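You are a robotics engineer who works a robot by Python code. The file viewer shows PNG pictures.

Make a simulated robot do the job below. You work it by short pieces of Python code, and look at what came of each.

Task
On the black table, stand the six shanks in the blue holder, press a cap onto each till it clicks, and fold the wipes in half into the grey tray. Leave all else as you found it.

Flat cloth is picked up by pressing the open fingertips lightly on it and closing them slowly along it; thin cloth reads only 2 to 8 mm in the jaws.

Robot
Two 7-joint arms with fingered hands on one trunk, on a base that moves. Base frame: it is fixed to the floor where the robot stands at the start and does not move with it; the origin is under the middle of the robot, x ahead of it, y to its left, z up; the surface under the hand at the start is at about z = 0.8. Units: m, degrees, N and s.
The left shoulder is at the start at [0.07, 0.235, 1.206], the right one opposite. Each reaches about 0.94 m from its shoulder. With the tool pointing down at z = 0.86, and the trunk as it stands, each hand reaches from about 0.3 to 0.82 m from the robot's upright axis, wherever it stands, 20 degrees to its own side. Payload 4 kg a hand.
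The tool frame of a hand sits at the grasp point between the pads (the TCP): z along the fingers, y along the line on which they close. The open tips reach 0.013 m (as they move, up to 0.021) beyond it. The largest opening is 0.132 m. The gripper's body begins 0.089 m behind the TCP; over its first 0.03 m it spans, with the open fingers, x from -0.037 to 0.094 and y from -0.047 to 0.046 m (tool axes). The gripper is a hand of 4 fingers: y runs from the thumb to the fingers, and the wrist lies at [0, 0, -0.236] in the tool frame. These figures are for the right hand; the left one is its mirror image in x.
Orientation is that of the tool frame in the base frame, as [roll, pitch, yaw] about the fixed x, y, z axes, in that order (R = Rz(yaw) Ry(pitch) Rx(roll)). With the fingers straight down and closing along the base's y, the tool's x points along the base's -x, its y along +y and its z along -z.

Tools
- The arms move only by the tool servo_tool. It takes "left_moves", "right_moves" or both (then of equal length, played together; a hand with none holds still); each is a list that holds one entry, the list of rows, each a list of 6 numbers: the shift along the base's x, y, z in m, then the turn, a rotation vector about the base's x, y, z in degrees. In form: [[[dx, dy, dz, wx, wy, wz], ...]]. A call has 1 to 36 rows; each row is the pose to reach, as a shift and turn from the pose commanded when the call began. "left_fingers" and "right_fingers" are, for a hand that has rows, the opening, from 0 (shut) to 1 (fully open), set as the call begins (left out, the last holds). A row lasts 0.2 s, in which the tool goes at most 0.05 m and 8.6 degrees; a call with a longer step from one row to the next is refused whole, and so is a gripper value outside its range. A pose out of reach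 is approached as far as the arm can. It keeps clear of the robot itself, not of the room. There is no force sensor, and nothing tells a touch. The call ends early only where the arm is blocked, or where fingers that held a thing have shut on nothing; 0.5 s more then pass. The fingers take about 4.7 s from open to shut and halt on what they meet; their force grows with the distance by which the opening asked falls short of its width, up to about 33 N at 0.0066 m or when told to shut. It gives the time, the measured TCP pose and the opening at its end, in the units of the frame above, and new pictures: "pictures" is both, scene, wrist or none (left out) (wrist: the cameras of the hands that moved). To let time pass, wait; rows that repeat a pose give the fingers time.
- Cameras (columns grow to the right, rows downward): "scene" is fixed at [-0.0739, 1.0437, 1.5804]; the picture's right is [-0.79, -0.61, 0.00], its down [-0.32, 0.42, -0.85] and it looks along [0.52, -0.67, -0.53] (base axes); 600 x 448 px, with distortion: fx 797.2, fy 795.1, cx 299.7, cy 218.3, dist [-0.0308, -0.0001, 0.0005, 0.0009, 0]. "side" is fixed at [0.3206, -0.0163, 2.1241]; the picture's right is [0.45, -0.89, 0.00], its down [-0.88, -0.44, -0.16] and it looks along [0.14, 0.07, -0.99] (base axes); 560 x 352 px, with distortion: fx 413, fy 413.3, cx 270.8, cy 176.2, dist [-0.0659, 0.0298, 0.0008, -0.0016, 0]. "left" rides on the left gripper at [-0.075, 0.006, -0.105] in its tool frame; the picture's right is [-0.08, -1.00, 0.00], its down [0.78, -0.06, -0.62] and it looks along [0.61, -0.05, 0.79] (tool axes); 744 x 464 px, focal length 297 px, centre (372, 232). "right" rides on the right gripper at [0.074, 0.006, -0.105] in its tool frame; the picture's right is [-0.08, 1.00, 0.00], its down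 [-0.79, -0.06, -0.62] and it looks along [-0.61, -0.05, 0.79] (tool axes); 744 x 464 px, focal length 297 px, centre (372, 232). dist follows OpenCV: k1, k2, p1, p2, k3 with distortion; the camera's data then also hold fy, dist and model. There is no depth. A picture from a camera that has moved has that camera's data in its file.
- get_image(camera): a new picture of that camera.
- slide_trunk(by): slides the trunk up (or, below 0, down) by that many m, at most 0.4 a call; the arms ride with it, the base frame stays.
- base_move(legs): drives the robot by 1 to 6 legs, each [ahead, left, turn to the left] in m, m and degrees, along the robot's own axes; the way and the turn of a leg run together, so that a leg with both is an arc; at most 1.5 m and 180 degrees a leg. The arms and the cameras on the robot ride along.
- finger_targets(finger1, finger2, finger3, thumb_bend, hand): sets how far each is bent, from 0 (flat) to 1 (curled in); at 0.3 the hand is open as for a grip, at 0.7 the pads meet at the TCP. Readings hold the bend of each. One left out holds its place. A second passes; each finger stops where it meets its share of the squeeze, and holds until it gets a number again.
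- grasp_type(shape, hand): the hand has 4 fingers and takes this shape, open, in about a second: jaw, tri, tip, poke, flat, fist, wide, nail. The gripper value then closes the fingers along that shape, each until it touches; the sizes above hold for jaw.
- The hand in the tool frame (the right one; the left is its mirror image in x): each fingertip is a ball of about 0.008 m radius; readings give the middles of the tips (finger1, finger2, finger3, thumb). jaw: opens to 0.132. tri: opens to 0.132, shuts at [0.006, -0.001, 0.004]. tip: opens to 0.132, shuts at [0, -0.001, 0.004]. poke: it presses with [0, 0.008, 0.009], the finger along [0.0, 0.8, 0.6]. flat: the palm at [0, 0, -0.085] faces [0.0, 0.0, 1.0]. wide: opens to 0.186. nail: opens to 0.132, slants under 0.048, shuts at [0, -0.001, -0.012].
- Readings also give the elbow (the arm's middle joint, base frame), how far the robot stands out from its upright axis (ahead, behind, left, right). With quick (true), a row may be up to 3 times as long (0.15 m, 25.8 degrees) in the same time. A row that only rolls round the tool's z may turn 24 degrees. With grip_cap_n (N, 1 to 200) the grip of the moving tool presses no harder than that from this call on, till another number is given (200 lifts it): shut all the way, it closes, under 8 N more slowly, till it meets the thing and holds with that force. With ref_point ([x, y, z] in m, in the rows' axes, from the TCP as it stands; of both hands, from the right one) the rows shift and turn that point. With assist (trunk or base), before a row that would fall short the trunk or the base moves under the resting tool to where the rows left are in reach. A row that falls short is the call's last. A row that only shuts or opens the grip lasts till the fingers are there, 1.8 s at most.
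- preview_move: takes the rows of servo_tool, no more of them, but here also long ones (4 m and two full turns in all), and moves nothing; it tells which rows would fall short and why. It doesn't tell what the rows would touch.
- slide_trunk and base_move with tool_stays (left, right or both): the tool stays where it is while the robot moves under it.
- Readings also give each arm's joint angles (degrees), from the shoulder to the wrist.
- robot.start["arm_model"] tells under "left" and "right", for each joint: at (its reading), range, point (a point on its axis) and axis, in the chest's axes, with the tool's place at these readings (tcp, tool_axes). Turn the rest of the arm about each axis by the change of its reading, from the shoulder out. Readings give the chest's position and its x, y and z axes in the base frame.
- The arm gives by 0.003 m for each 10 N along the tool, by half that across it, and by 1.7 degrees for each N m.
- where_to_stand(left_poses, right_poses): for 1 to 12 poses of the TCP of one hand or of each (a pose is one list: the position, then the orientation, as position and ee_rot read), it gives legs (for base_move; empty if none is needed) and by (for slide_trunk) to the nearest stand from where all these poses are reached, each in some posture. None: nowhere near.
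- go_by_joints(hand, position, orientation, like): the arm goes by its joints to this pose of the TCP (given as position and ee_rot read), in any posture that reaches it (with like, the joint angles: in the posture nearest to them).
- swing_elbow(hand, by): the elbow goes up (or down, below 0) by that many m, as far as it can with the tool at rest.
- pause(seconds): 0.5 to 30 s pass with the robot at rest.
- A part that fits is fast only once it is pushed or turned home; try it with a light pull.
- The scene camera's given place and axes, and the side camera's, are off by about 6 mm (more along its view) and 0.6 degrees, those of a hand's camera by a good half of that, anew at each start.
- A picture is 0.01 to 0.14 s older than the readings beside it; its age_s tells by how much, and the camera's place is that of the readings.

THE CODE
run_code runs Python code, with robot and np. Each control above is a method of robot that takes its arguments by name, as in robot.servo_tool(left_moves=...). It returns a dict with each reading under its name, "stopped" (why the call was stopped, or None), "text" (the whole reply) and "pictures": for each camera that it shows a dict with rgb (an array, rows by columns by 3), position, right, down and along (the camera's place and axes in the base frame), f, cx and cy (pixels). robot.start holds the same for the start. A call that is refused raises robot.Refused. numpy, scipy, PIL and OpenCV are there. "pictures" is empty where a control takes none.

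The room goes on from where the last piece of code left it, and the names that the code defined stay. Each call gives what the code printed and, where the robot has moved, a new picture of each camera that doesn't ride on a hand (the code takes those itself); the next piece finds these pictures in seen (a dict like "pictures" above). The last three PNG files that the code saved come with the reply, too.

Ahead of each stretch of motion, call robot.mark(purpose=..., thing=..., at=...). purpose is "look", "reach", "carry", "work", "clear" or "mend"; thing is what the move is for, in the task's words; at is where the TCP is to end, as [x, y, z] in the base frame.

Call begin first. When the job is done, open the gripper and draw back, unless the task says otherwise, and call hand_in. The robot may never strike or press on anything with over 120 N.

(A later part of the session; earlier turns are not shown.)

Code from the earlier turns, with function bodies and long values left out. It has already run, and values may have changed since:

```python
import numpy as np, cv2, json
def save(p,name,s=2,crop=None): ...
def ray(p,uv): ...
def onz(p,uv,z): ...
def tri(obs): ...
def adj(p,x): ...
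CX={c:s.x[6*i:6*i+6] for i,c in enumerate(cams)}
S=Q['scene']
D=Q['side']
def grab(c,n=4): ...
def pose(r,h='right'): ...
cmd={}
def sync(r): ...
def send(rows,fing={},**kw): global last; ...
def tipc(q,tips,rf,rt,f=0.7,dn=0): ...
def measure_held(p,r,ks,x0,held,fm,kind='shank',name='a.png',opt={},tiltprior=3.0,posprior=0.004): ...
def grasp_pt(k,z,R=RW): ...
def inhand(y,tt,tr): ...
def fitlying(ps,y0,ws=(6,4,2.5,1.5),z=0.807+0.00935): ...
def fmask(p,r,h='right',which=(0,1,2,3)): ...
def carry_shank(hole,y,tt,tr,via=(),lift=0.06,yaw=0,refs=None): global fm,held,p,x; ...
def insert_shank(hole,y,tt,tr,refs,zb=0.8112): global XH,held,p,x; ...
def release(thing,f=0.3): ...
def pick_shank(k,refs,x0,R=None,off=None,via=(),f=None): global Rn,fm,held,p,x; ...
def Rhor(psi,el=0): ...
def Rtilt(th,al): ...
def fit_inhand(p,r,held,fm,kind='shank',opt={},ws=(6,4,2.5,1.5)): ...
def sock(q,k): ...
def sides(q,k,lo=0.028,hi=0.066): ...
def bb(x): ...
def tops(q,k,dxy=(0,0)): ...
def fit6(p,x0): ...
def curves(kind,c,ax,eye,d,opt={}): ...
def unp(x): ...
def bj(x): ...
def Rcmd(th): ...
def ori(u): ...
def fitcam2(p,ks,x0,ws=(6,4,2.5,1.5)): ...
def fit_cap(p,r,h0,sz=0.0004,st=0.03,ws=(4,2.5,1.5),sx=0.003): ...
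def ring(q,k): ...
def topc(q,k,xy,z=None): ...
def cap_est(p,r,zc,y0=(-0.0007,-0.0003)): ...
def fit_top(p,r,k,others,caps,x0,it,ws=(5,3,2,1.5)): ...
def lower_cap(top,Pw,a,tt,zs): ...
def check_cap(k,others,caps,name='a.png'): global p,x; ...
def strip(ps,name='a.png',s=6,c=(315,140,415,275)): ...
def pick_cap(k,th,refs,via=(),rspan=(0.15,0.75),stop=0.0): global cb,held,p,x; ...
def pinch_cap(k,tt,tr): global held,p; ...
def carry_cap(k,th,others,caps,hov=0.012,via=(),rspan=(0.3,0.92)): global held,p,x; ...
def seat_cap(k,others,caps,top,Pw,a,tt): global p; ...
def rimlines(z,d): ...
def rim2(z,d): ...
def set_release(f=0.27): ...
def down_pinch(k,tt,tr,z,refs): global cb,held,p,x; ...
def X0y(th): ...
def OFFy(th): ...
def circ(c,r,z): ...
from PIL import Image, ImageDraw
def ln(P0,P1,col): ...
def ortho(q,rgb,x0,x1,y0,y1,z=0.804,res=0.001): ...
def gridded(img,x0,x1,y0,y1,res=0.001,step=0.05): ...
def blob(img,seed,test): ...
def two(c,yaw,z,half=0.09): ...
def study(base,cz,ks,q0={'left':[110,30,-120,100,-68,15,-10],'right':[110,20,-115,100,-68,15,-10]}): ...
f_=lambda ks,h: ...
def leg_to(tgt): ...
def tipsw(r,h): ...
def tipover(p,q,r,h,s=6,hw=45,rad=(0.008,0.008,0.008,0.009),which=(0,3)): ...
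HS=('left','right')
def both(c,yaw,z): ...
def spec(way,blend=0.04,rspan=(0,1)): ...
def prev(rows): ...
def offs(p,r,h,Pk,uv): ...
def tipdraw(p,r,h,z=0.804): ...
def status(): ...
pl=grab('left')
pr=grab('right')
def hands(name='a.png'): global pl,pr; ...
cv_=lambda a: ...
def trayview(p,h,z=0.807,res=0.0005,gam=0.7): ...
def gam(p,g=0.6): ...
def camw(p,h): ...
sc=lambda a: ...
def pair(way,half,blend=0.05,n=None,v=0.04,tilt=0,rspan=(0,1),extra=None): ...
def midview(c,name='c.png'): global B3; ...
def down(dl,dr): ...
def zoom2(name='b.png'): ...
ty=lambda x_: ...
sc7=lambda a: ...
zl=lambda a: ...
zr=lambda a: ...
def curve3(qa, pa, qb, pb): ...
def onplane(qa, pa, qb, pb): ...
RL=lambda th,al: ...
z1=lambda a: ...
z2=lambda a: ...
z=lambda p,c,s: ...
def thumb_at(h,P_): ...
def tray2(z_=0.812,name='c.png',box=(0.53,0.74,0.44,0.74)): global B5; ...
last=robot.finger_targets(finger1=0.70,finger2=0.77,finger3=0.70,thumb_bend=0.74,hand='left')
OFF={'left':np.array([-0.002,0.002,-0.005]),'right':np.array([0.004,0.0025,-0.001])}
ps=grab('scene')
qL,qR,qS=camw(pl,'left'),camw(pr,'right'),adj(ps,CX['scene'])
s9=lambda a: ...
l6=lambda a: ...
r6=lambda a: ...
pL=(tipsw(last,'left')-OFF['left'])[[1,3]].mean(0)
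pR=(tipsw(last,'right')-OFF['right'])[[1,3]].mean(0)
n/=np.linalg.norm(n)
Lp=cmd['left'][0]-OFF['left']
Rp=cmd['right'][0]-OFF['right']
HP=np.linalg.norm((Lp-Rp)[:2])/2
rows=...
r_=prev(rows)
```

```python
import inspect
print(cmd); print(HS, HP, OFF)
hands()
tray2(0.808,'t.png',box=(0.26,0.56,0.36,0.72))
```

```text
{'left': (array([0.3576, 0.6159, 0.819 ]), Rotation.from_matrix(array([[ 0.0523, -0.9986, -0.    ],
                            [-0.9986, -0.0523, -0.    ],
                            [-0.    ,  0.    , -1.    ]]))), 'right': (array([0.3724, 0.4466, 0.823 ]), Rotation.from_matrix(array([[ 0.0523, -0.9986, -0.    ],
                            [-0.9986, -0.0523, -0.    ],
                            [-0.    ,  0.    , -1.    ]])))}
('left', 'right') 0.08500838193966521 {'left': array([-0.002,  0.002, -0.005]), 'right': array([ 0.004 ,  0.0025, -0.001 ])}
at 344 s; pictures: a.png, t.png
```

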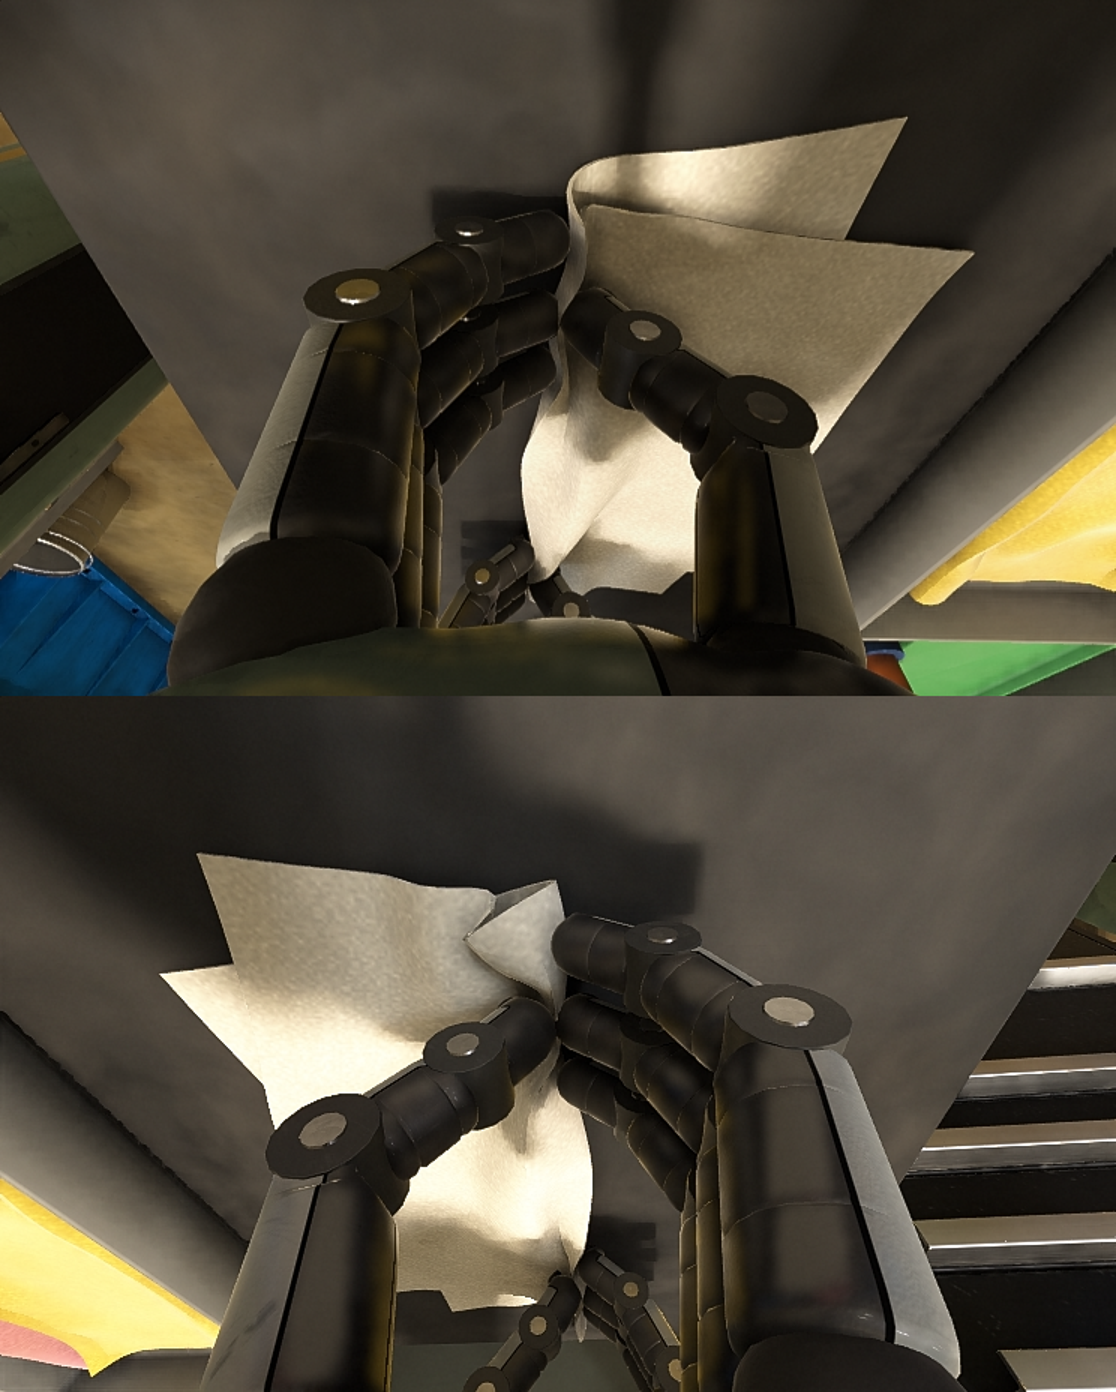

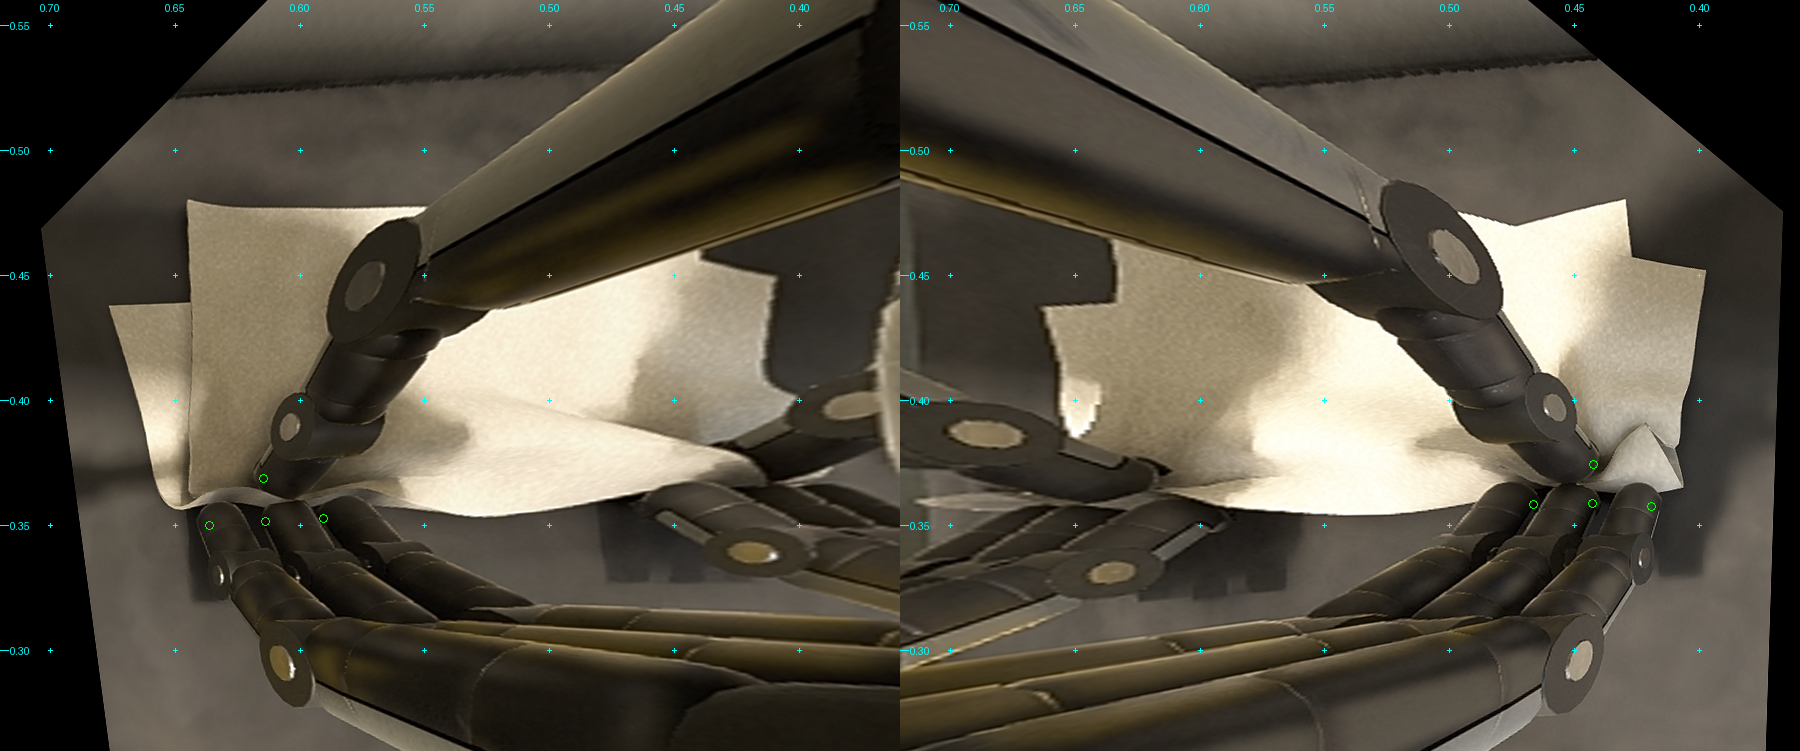

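```python
fs=[k for k,v in globals().items() if inspect.isfunction(v)]
print(fs)
status()
print([k for k in last.keys()])
```

```text
['save', 'least_squares', 'camR', 'Kof', 'ray', 'proj', 'onz', 'tri', 'sc', 'scf', 'sd', 'sdf', 'h2', 'adj', 'res', 'wid', 'b', 'Rz', 'ony', 'Rof', 'yawR', 'row', 'fk', 'ik', 'onx', 'grab', 'map_coordinates', 'gaussian_filter', 'frame', 'arc', 'curves', 'c2d', 'edges', 'fitm', 'show', 'b2', 'b3', 'pose', 'sph', 'tipcurves', 'bt', 'sync', 'path', 'prof', 'send', 'plan', 'go', 'A_', 'tipc', 'ocur', 'mkmask', 'unpack', 'bj', 'nomask', 'truetool', 'tool_onx', 'shift', 'fitcam', 'axv', 'shc', 'align', 'target_for', 'hullmask', 'measure_held', 'grasp_pt', 'fmask', 'inhand', 'fitlying', 'carry_shank', 'insert_shank', 'pick_shank', 'release', 'RL', 'Rhor', 'Rtilt', 'fit_inhand', 'f', 'ori', 'sock', 'sides', 'bb', 'tops', 'fit6', 'curves0', 'unp', 'Rcmd', 'OFFy', 'fitcam2', 'fit_cap', 'ring', 'topc', 'carry_cap', 'cap_est', 'fit_top', 'lower_cap', 'check_cap', 'strip', 'set_release', 'X0y', 'pick_cap', 'pinch_cap', 'seat_cap', 'rimlines', 'rim2', 'down_pinch', 'circ', 'z', 'fn', 'ln', 'ortho', 'gridded', 'blob', 'two', 'study', 'f_', 'leg_to', 'tipsw', 'tipover', 'both', 'spec', 'prev', 'offs', 'tipdraw', 'status', 'hands', 'cv_', 'pair', 'ty', 'trayview', 'gam', 'camw', 'midview', 'down', 'zoom2', 'sc7', 'zl', 'zr', 'curve3', 'onplane', 'z1', 'z2', 'thumb_at', 'tray2', 's9', 'l6', 'r6']
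left [[-0.0228, 0.0082, 0.0048], [-0.0004, 0.0078, 0.0036], [0.0228, 0.0079, 0.005], [0.0001, -0.0093, 0.0012]] [0.7, 0.71, 0.7, 0.69]
right [[0.0233, 0.012, 0.0046], [0.0, 0.0099, 0.0037], [-0.0237, 0.0091, 0.0049], [0.001, -0.0055, 0.0021]] [0.68, 0.69, 0.69, 0.71]
['stopped', 'text', 'clock', 'left_position', 'left_ee_rot', 'left_gripper_width', 'left_shape', 'left_bend', 'left_fingertips', 'left_joint angles', 'left_elbow', 'right_position', 'right_ee_rot', 'right_gripper_width', 'right_shape', 'right_bend', 'right_fingertips', 'right_joint angles', 'right_elbow', "left joints allow a turn about the tool's z of", "right joints allow a turn about the tool's z of", 'trunk travel left (down, up)', 'robot x, y, heading', 'stands out', 'chest position', 'chest axes', 'pictures']
at 344 s; pictures: none, as the robot has not moved
```

```python
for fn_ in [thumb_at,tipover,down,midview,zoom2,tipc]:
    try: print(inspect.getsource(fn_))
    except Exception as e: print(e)
print(type(S),type(D),type(CX))
print(S if np.size(S)<40 else np.shape(S)); print(D if np.size(D)<40 else np.shape(D)); print(CX)
```

```text
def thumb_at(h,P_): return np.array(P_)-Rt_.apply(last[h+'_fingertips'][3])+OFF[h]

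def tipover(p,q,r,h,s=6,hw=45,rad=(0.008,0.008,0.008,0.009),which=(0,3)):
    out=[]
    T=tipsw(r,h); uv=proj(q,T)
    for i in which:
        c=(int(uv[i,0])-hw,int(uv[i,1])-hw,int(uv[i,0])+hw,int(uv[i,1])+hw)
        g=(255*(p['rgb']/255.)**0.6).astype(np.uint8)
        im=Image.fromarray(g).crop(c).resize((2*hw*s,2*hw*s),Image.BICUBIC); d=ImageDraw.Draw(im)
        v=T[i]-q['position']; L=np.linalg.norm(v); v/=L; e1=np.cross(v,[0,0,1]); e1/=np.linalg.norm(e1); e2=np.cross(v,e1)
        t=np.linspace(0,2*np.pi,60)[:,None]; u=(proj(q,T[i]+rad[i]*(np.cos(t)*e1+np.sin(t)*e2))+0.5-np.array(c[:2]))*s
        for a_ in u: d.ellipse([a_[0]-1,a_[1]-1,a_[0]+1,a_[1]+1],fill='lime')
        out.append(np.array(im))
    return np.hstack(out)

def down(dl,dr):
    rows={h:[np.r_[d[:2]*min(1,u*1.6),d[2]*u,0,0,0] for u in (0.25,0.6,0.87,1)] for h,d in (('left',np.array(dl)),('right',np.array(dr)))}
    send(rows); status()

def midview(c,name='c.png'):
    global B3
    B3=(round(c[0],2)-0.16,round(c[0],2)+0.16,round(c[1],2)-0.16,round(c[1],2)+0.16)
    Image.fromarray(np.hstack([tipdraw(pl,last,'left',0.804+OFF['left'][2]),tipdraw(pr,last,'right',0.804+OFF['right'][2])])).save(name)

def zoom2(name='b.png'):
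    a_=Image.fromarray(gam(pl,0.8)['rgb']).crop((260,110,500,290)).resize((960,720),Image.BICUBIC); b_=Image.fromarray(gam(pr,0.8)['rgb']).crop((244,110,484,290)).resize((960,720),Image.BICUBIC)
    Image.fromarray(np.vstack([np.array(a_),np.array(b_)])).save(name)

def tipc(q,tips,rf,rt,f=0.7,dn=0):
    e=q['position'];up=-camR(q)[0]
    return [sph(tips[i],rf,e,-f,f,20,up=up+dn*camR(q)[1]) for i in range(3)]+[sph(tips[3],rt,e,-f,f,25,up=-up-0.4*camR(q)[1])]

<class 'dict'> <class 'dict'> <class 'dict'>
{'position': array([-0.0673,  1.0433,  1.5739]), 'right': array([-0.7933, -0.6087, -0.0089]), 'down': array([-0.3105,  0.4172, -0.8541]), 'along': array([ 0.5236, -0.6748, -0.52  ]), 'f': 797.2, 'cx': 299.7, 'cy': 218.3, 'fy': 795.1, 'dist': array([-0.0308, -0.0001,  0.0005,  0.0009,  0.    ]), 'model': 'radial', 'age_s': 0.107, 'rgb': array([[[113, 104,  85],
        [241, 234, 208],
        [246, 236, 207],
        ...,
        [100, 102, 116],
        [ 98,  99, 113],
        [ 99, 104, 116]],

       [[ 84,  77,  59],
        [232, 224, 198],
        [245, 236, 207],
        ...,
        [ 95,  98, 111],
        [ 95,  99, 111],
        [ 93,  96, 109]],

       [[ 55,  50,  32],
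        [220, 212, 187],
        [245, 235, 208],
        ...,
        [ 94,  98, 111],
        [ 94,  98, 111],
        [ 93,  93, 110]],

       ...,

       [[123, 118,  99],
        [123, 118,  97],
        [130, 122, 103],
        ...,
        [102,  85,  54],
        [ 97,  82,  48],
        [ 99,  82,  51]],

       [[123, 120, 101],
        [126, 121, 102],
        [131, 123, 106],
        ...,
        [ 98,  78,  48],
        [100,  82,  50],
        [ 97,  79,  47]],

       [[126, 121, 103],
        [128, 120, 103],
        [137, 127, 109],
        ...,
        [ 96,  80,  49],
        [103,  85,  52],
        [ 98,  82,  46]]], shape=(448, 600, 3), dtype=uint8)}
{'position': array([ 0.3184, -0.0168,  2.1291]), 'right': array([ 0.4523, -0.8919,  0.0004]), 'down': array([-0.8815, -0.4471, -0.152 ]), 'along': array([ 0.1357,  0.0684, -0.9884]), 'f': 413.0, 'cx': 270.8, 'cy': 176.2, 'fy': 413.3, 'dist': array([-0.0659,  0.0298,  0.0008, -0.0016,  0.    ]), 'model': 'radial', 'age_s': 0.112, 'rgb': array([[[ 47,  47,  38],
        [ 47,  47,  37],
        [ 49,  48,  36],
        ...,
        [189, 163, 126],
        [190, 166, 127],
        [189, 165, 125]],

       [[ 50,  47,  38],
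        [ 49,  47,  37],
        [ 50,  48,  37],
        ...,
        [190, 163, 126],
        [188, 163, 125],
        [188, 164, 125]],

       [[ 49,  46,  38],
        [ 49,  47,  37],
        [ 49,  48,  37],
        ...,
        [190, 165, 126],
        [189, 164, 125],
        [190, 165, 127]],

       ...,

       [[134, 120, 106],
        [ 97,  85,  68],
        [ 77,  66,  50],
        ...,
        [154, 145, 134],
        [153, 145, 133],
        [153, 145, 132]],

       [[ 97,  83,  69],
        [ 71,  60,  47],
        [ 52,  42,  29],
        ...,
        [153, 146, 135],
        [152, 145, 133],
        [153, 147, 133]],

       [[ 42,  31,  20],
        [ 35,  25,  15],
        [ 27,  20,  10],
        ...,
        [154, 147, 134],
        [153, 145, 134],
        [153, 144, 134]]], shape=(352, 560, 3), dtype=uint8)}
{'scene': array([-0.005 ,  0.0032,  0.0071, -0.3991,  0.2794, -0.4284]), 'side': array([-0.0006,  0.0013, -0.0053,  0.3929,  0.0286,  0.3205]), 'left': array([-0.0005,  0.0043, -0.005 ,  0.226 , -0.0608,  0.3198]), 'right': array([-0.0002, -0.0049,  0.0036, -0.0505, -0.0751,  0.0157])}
at 344 s; pictures: none, as the robot has not moved
```

```python
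robot.mark(purpose='mend',thing='white wipe',at=[0.377,0.616,0.829])
n=9
rows=[[0.0195*min(1,(i+1)/n),0.001*(i+1)/n,0.010*min(1,(i+1)/5),0,1.0*(i+1)/n,0] for i in range(n)]
send({'left':rows},{'left':0.37})
status(); hands(); tray2(0.808,'t.png',box=(0.26,0.56,0.36,0.72))
print(tipsw(last,'left')-OFF['left'])
```

```text
left t 345.9 pos [0.3773 0.6166 0.8291] err mm [ 0.2 -0.3  0.1] rot [-0.  -0.3  0.1] w 0.0484
left [[-0.023, 0.0321, 0.0055], [-0.0001, 0.0323, 0.0053], [0.023, 0.0317, 0.0042], [0.0, -0.034, 0.0035]] [0.55, 0.55, 0.55, 0.55]
right [[0.0233, 0.012, 0.0046], [0.0, 0.0099, 0.0037], [-0.0237, 0.0091, 0.0049], [0.001, -0.0055, 0.0021]] [0.68, 0.69, 0.69, 0.71]
[[0.3459 0.6358 0.829 ]
 [0.347  0.6129 0.8292]
 [0.3488 0.5899 0.8303]
 [0.4132 0.6164 0.8302]]
at 346 s; pictures: scene, side, a.png, t.png
```

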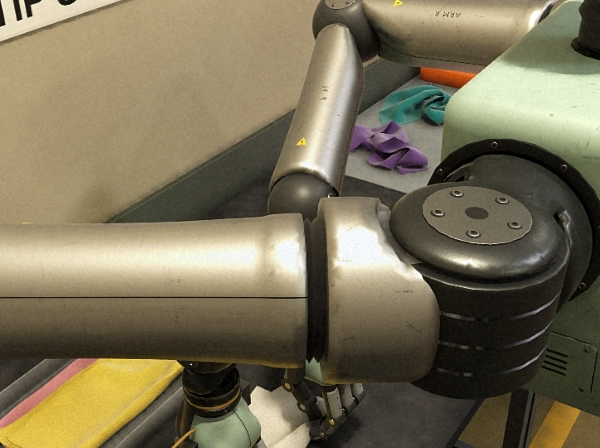

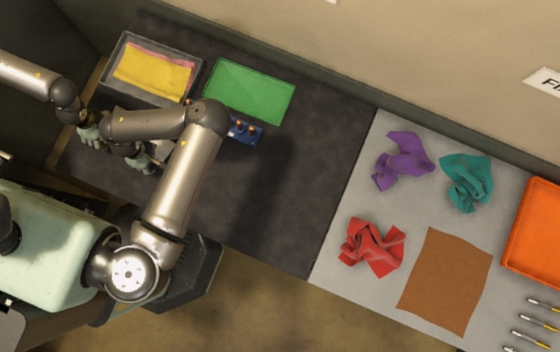

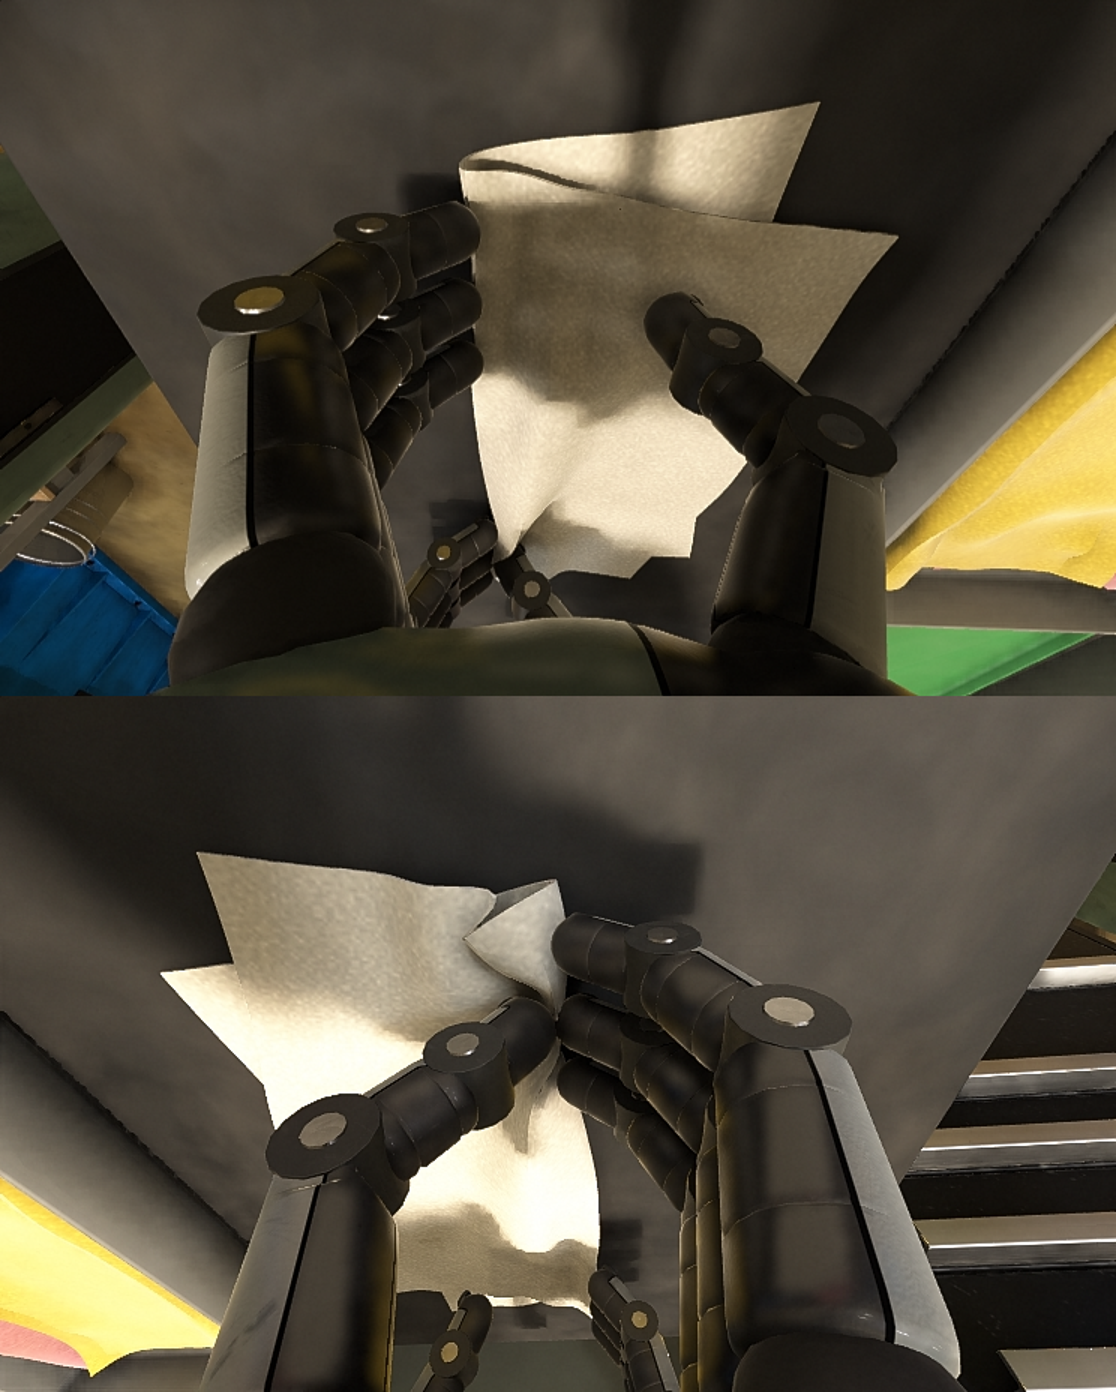

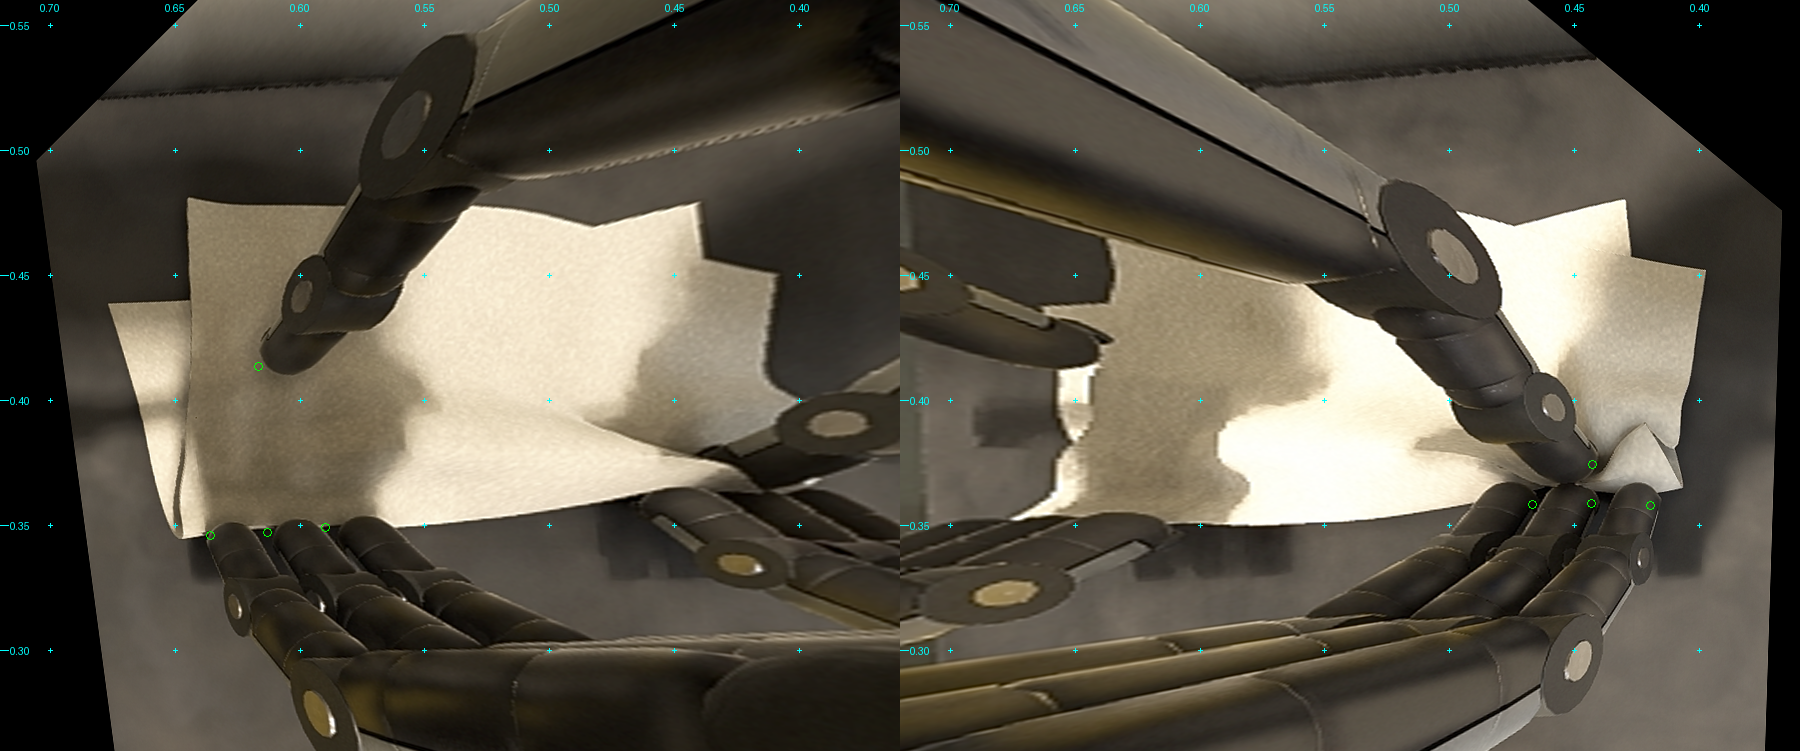

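```python
robot.mark(purpose='mend',thing='white wipe',at=[0.378,0.616,0.8155])
rows=[[0.001*u,0,-0.0135*u,0,0.4*u,0] for u in (0.3,0.65,0.9,1)]
send({'left':rows})
status(); hands(); zoom2()
print(tipsw(last,'left')-OFF['left'])
```

```text
left t 347.0 pos [0.3779 0.6169 0.8156] err mm [-0.2  0.   0.1] rot [-0.2 -0.4  0. ] w 0.0487
left [[-0.023, 0.0321, 0.0055], [-0.0001, 0.0323, 0.0053], [0.0224, 0.0325, 0.0053], [0.0, -0.034, 0.0035]] [0.55, 0.55, 0.55, 0.55]
right [[0.0233, 0.012, 0.0046], [0.0, 0.0099, 0.0037], [-0.0237, 0.0091, 0.0049], [0.001, -0.0055, 0.0021]] [0.68, 0.69, 0.69, 0.71]
[[0.3465 0.6362 0.8156]
 [0.3476 0.6133 0.8159]
 [0.3485 0.5908 0.8159]
 [0.4138 0.6167 0.8165]]
at 347 s; pictures: scene, side, a.png, b.png
```

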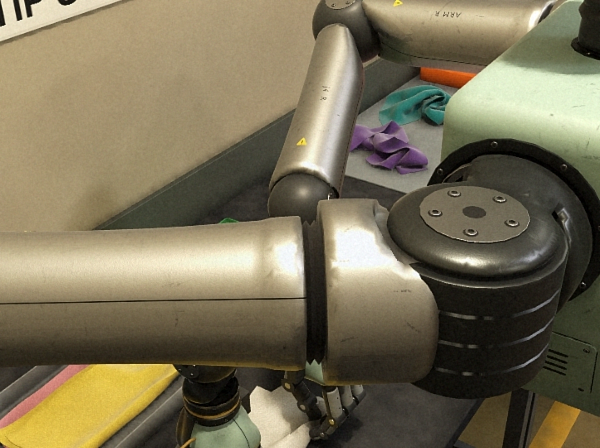

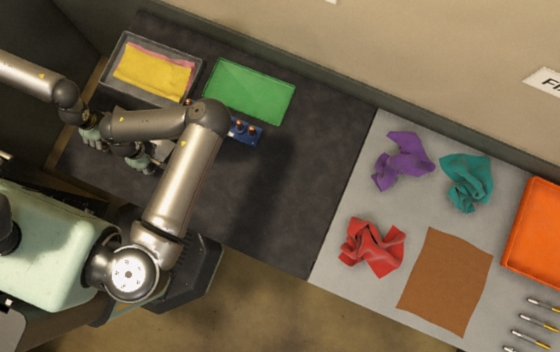

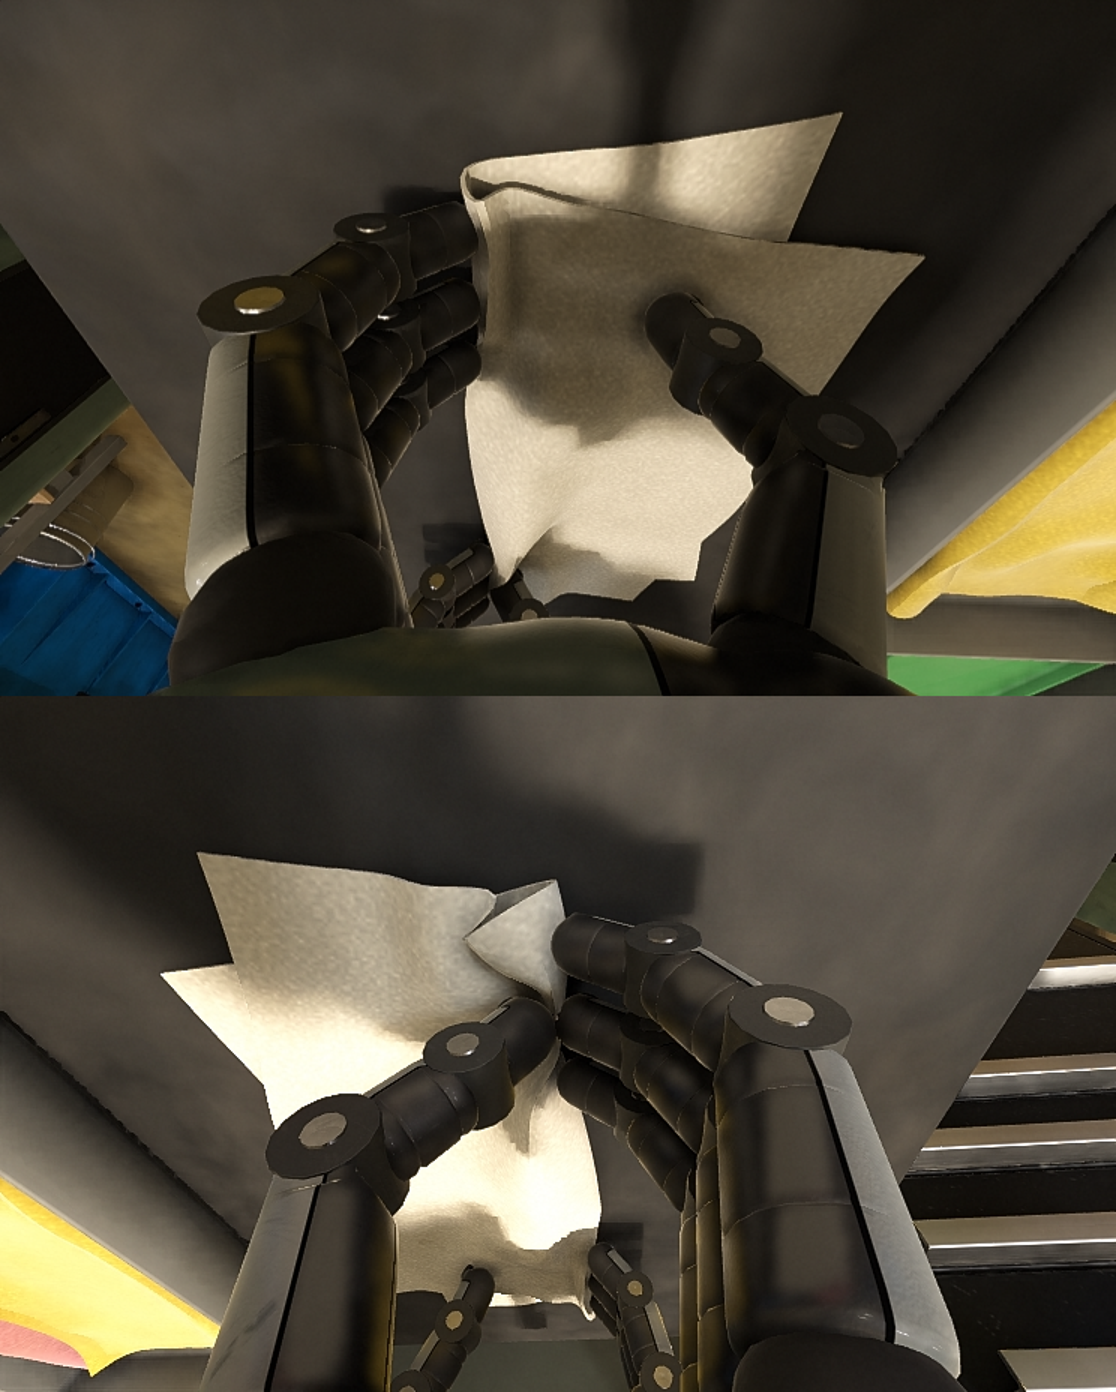

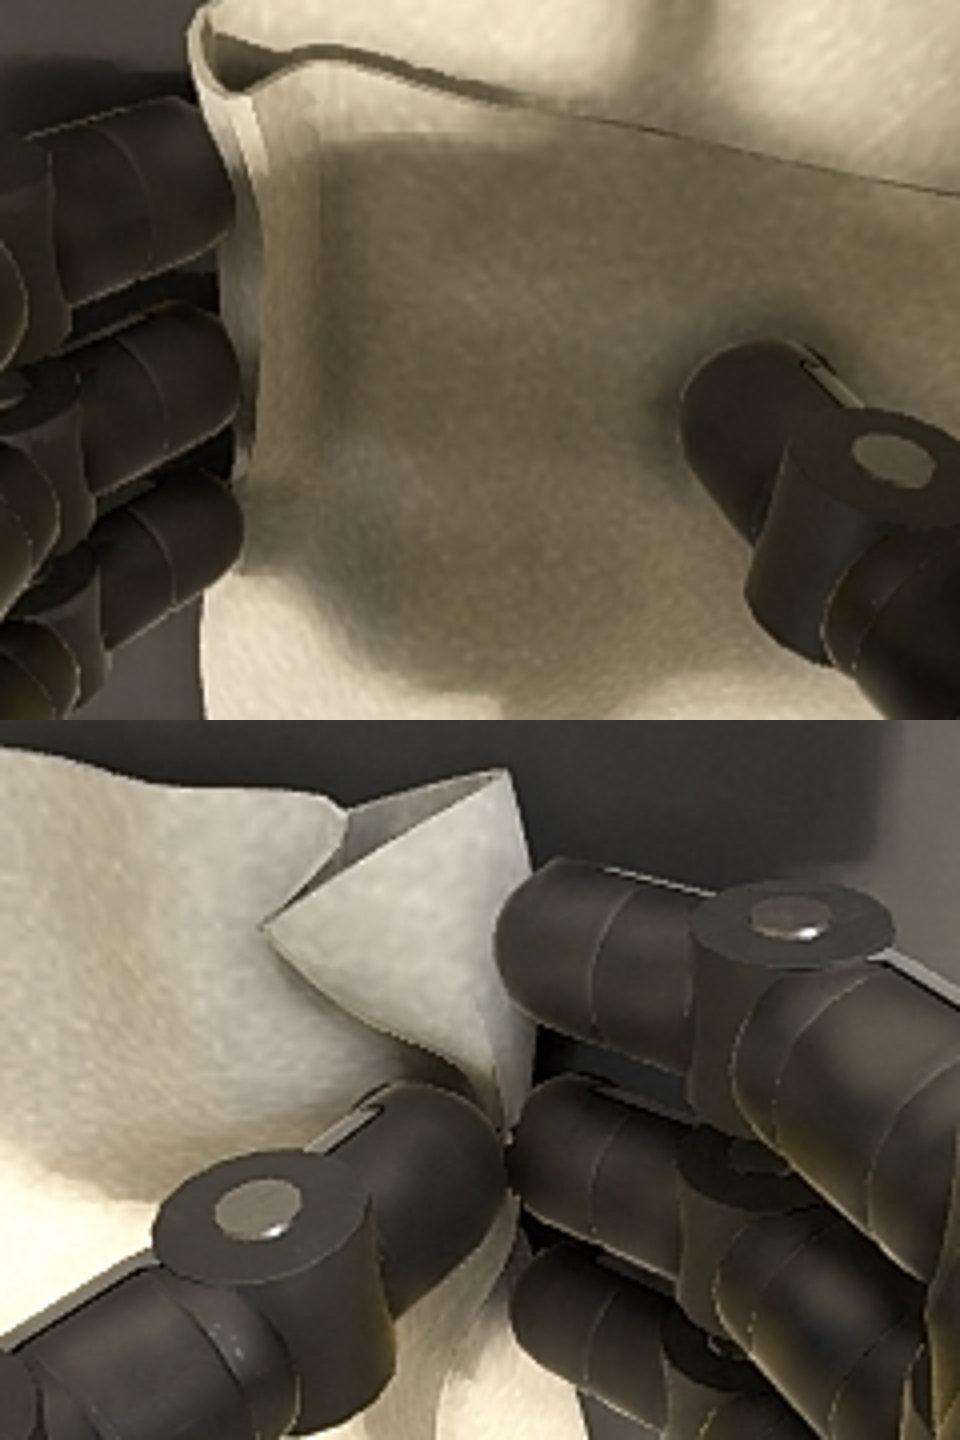

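```python
robot.mark(purpose='mend',thing='white wipe',at=[0.360,0.615,0.813])
n=7
rows=[[-0.0175*min(1,(i+1)/6.4),-0.001*(i+1)/n,-0.0019-0.001*i/(n-1),0,1.0,0] for i in range(n)]
send({'left':rows},{'left':0.10})
status(); hands(); zoom2(); tray2(0.808,'t.png',box=(0.26,0.56,0.36,0.72))
print(tipsw(last,'left')-OFF['left'])
```

```text
left t 348.9 pos [0.3604 0.6155 0.8133] err mm [-0.2 -0.4  0.7] rot [-0.1 -0.3  0. ] w 0.009
left [[-0.023, 0.0068, 0.0029], [-0.0002, 0.0115, 0.0049], [0.0228, 0.0059, 0.0033], [0.0006, -0.0047, -0.0012]] [0.71, 0.67, 0.71, 0.69]
right [[0.0233, 0.012, 0.0046], [0.0, 0.0099, 0.0037], [-0.0237, 0.0091, 0.0049], [0.001, -0.0055, 0.0021]] [0.68, 0.69, 0.69, 0.71]
[[0.3543 0.6361 0.8157]
 [0.3507 0.6131 0.8138]
 [0.3576 0.5904 0.8152]
 [0.3672 0.6131 0.8193]]
at 349 s; pictures: scene, side, a.png, b.png, t.png
```

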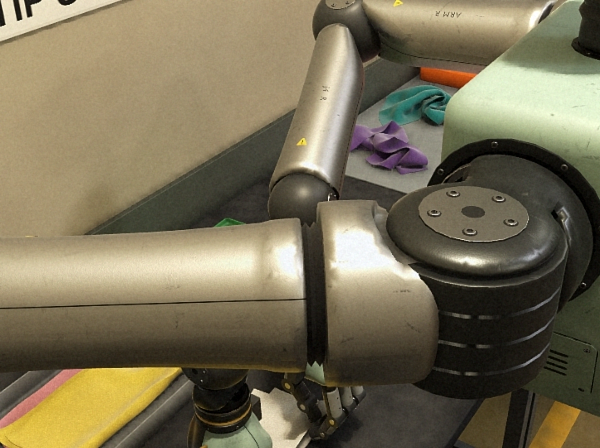

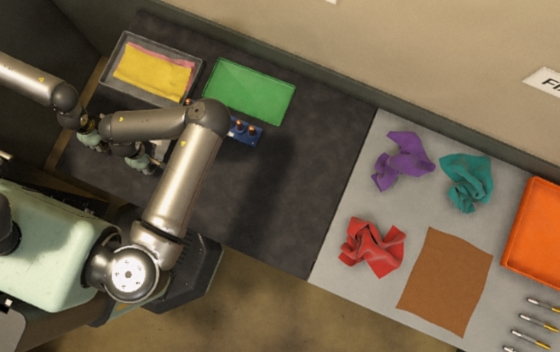

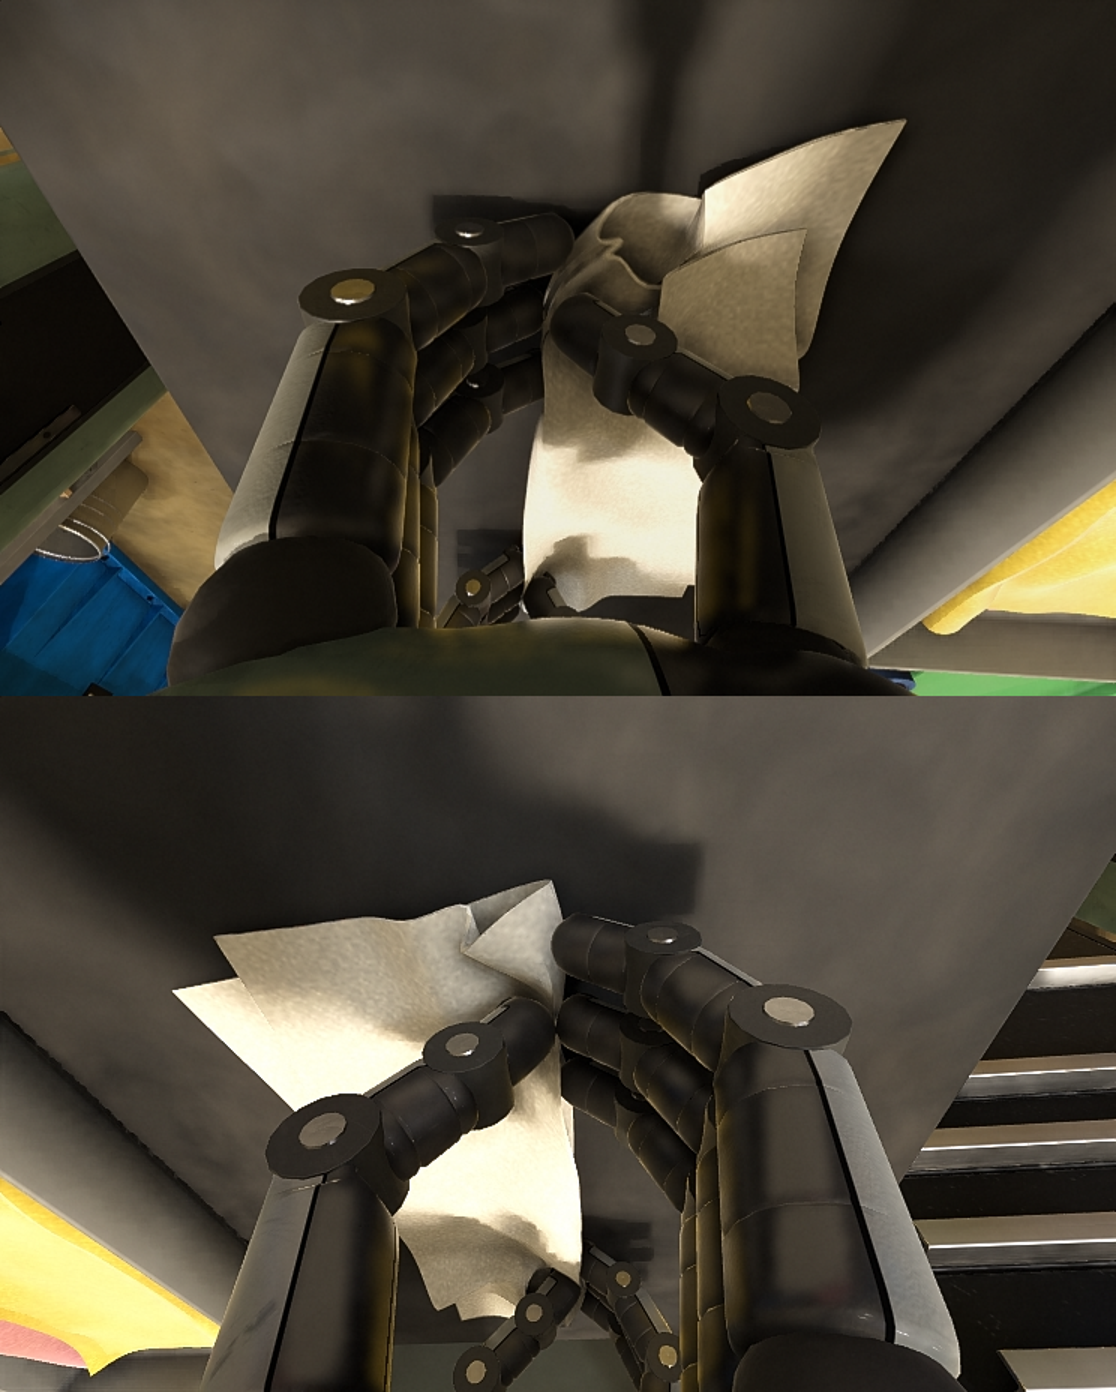

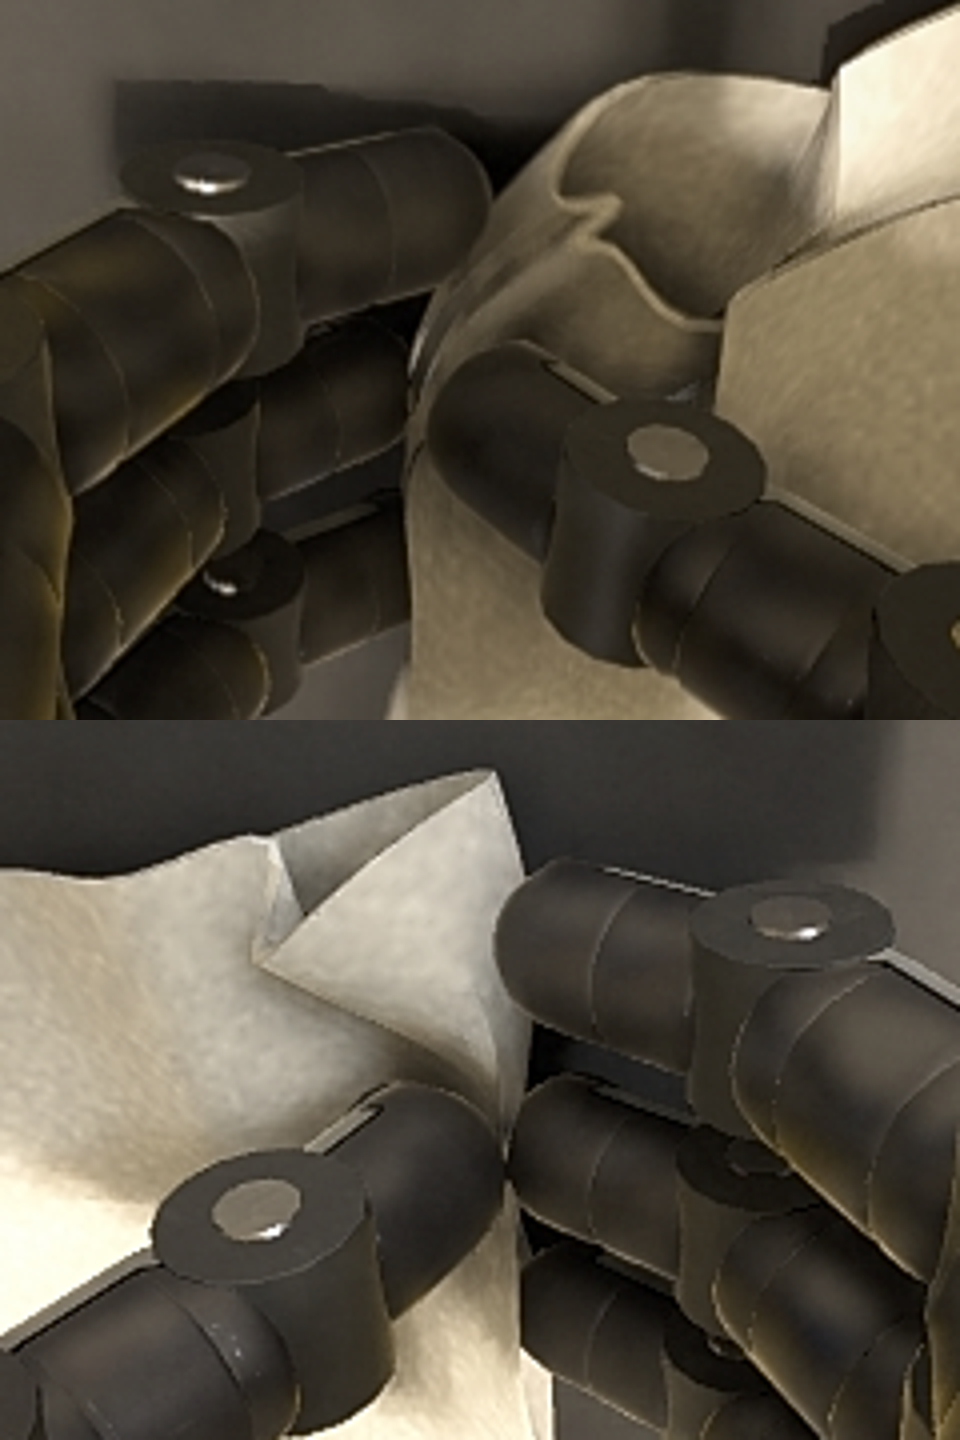

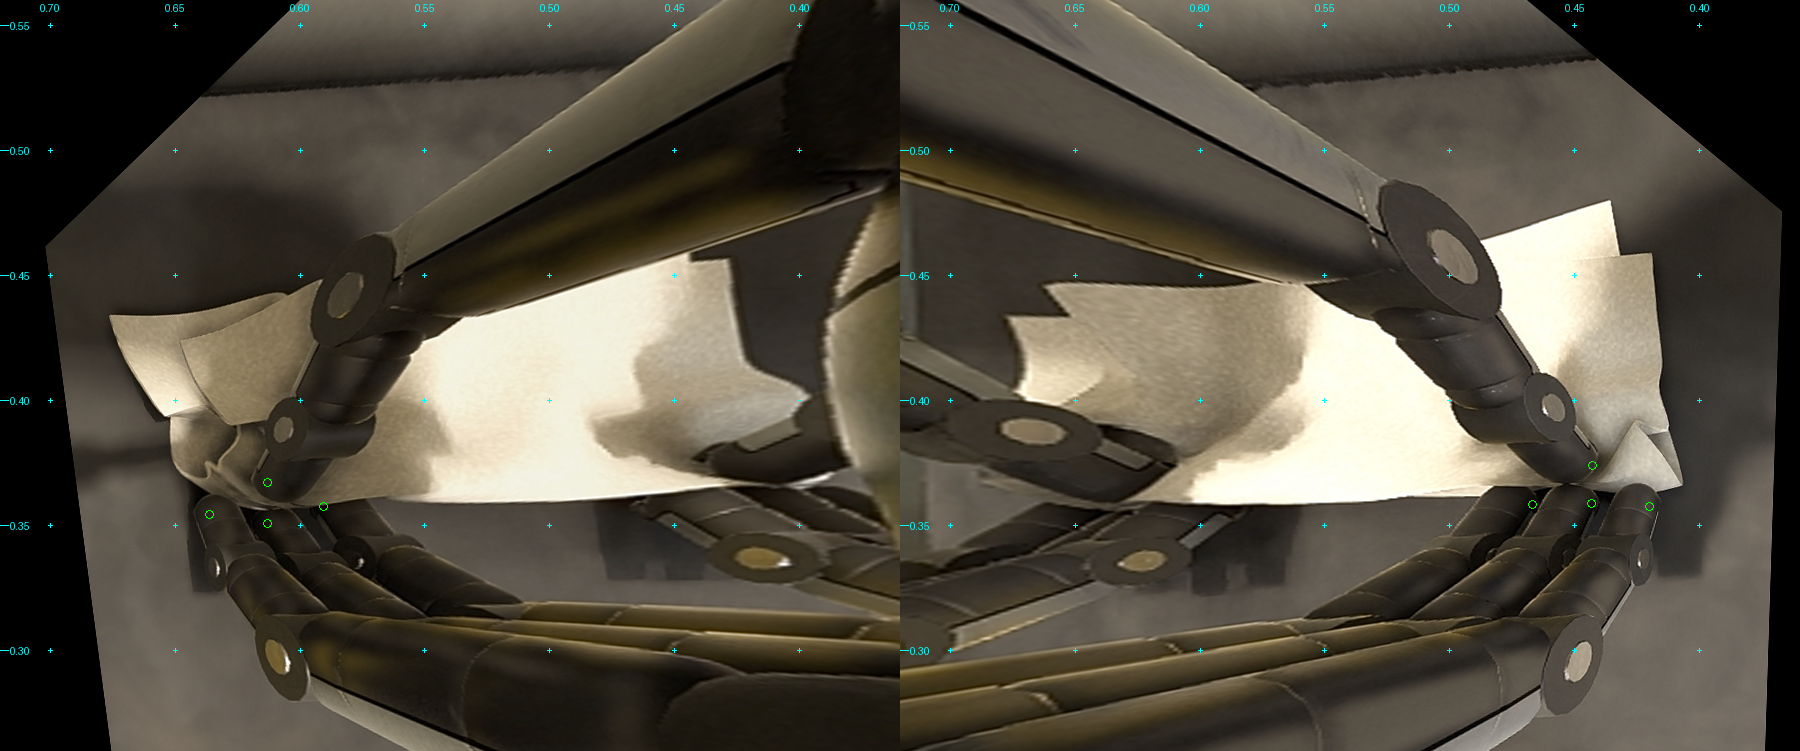

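```python
robot.mark(purpose='mend',thing='white wipe',at=[0.360,0.615,0.813])
last=robot.finger_targets(finger1=0.70,finger2=0.77,finger3=0.70,thumb_bend=0.72,hand='left')
status(); hands(); zoom2(); print(pose(last,'left')[0]-cmd['left'][0], last['left_gripper_width'])
```

```text
left [[-0.0234, 0.0091, 0.0055], [-0.0001, 0.0107, 0.0049], [0.0233, 0.0078, 0.0046], [0.0004, -0.0073, 0.0012]] [0.7, 0.68, 0.7, 0.72]
right [[0.0233, 0.012, 0.0046], [0.0, 0.0099, 0.0037], [-0.0237, 0.0091, 0.0049], [0.001, -0.0055, 0.0021]] [0.68, 0.69, 0.69, 0.71]
[-0.0003 -0.0003  0.0015] 0.0129
at 350 s; pictures: scene, side, a.png, b.png
```

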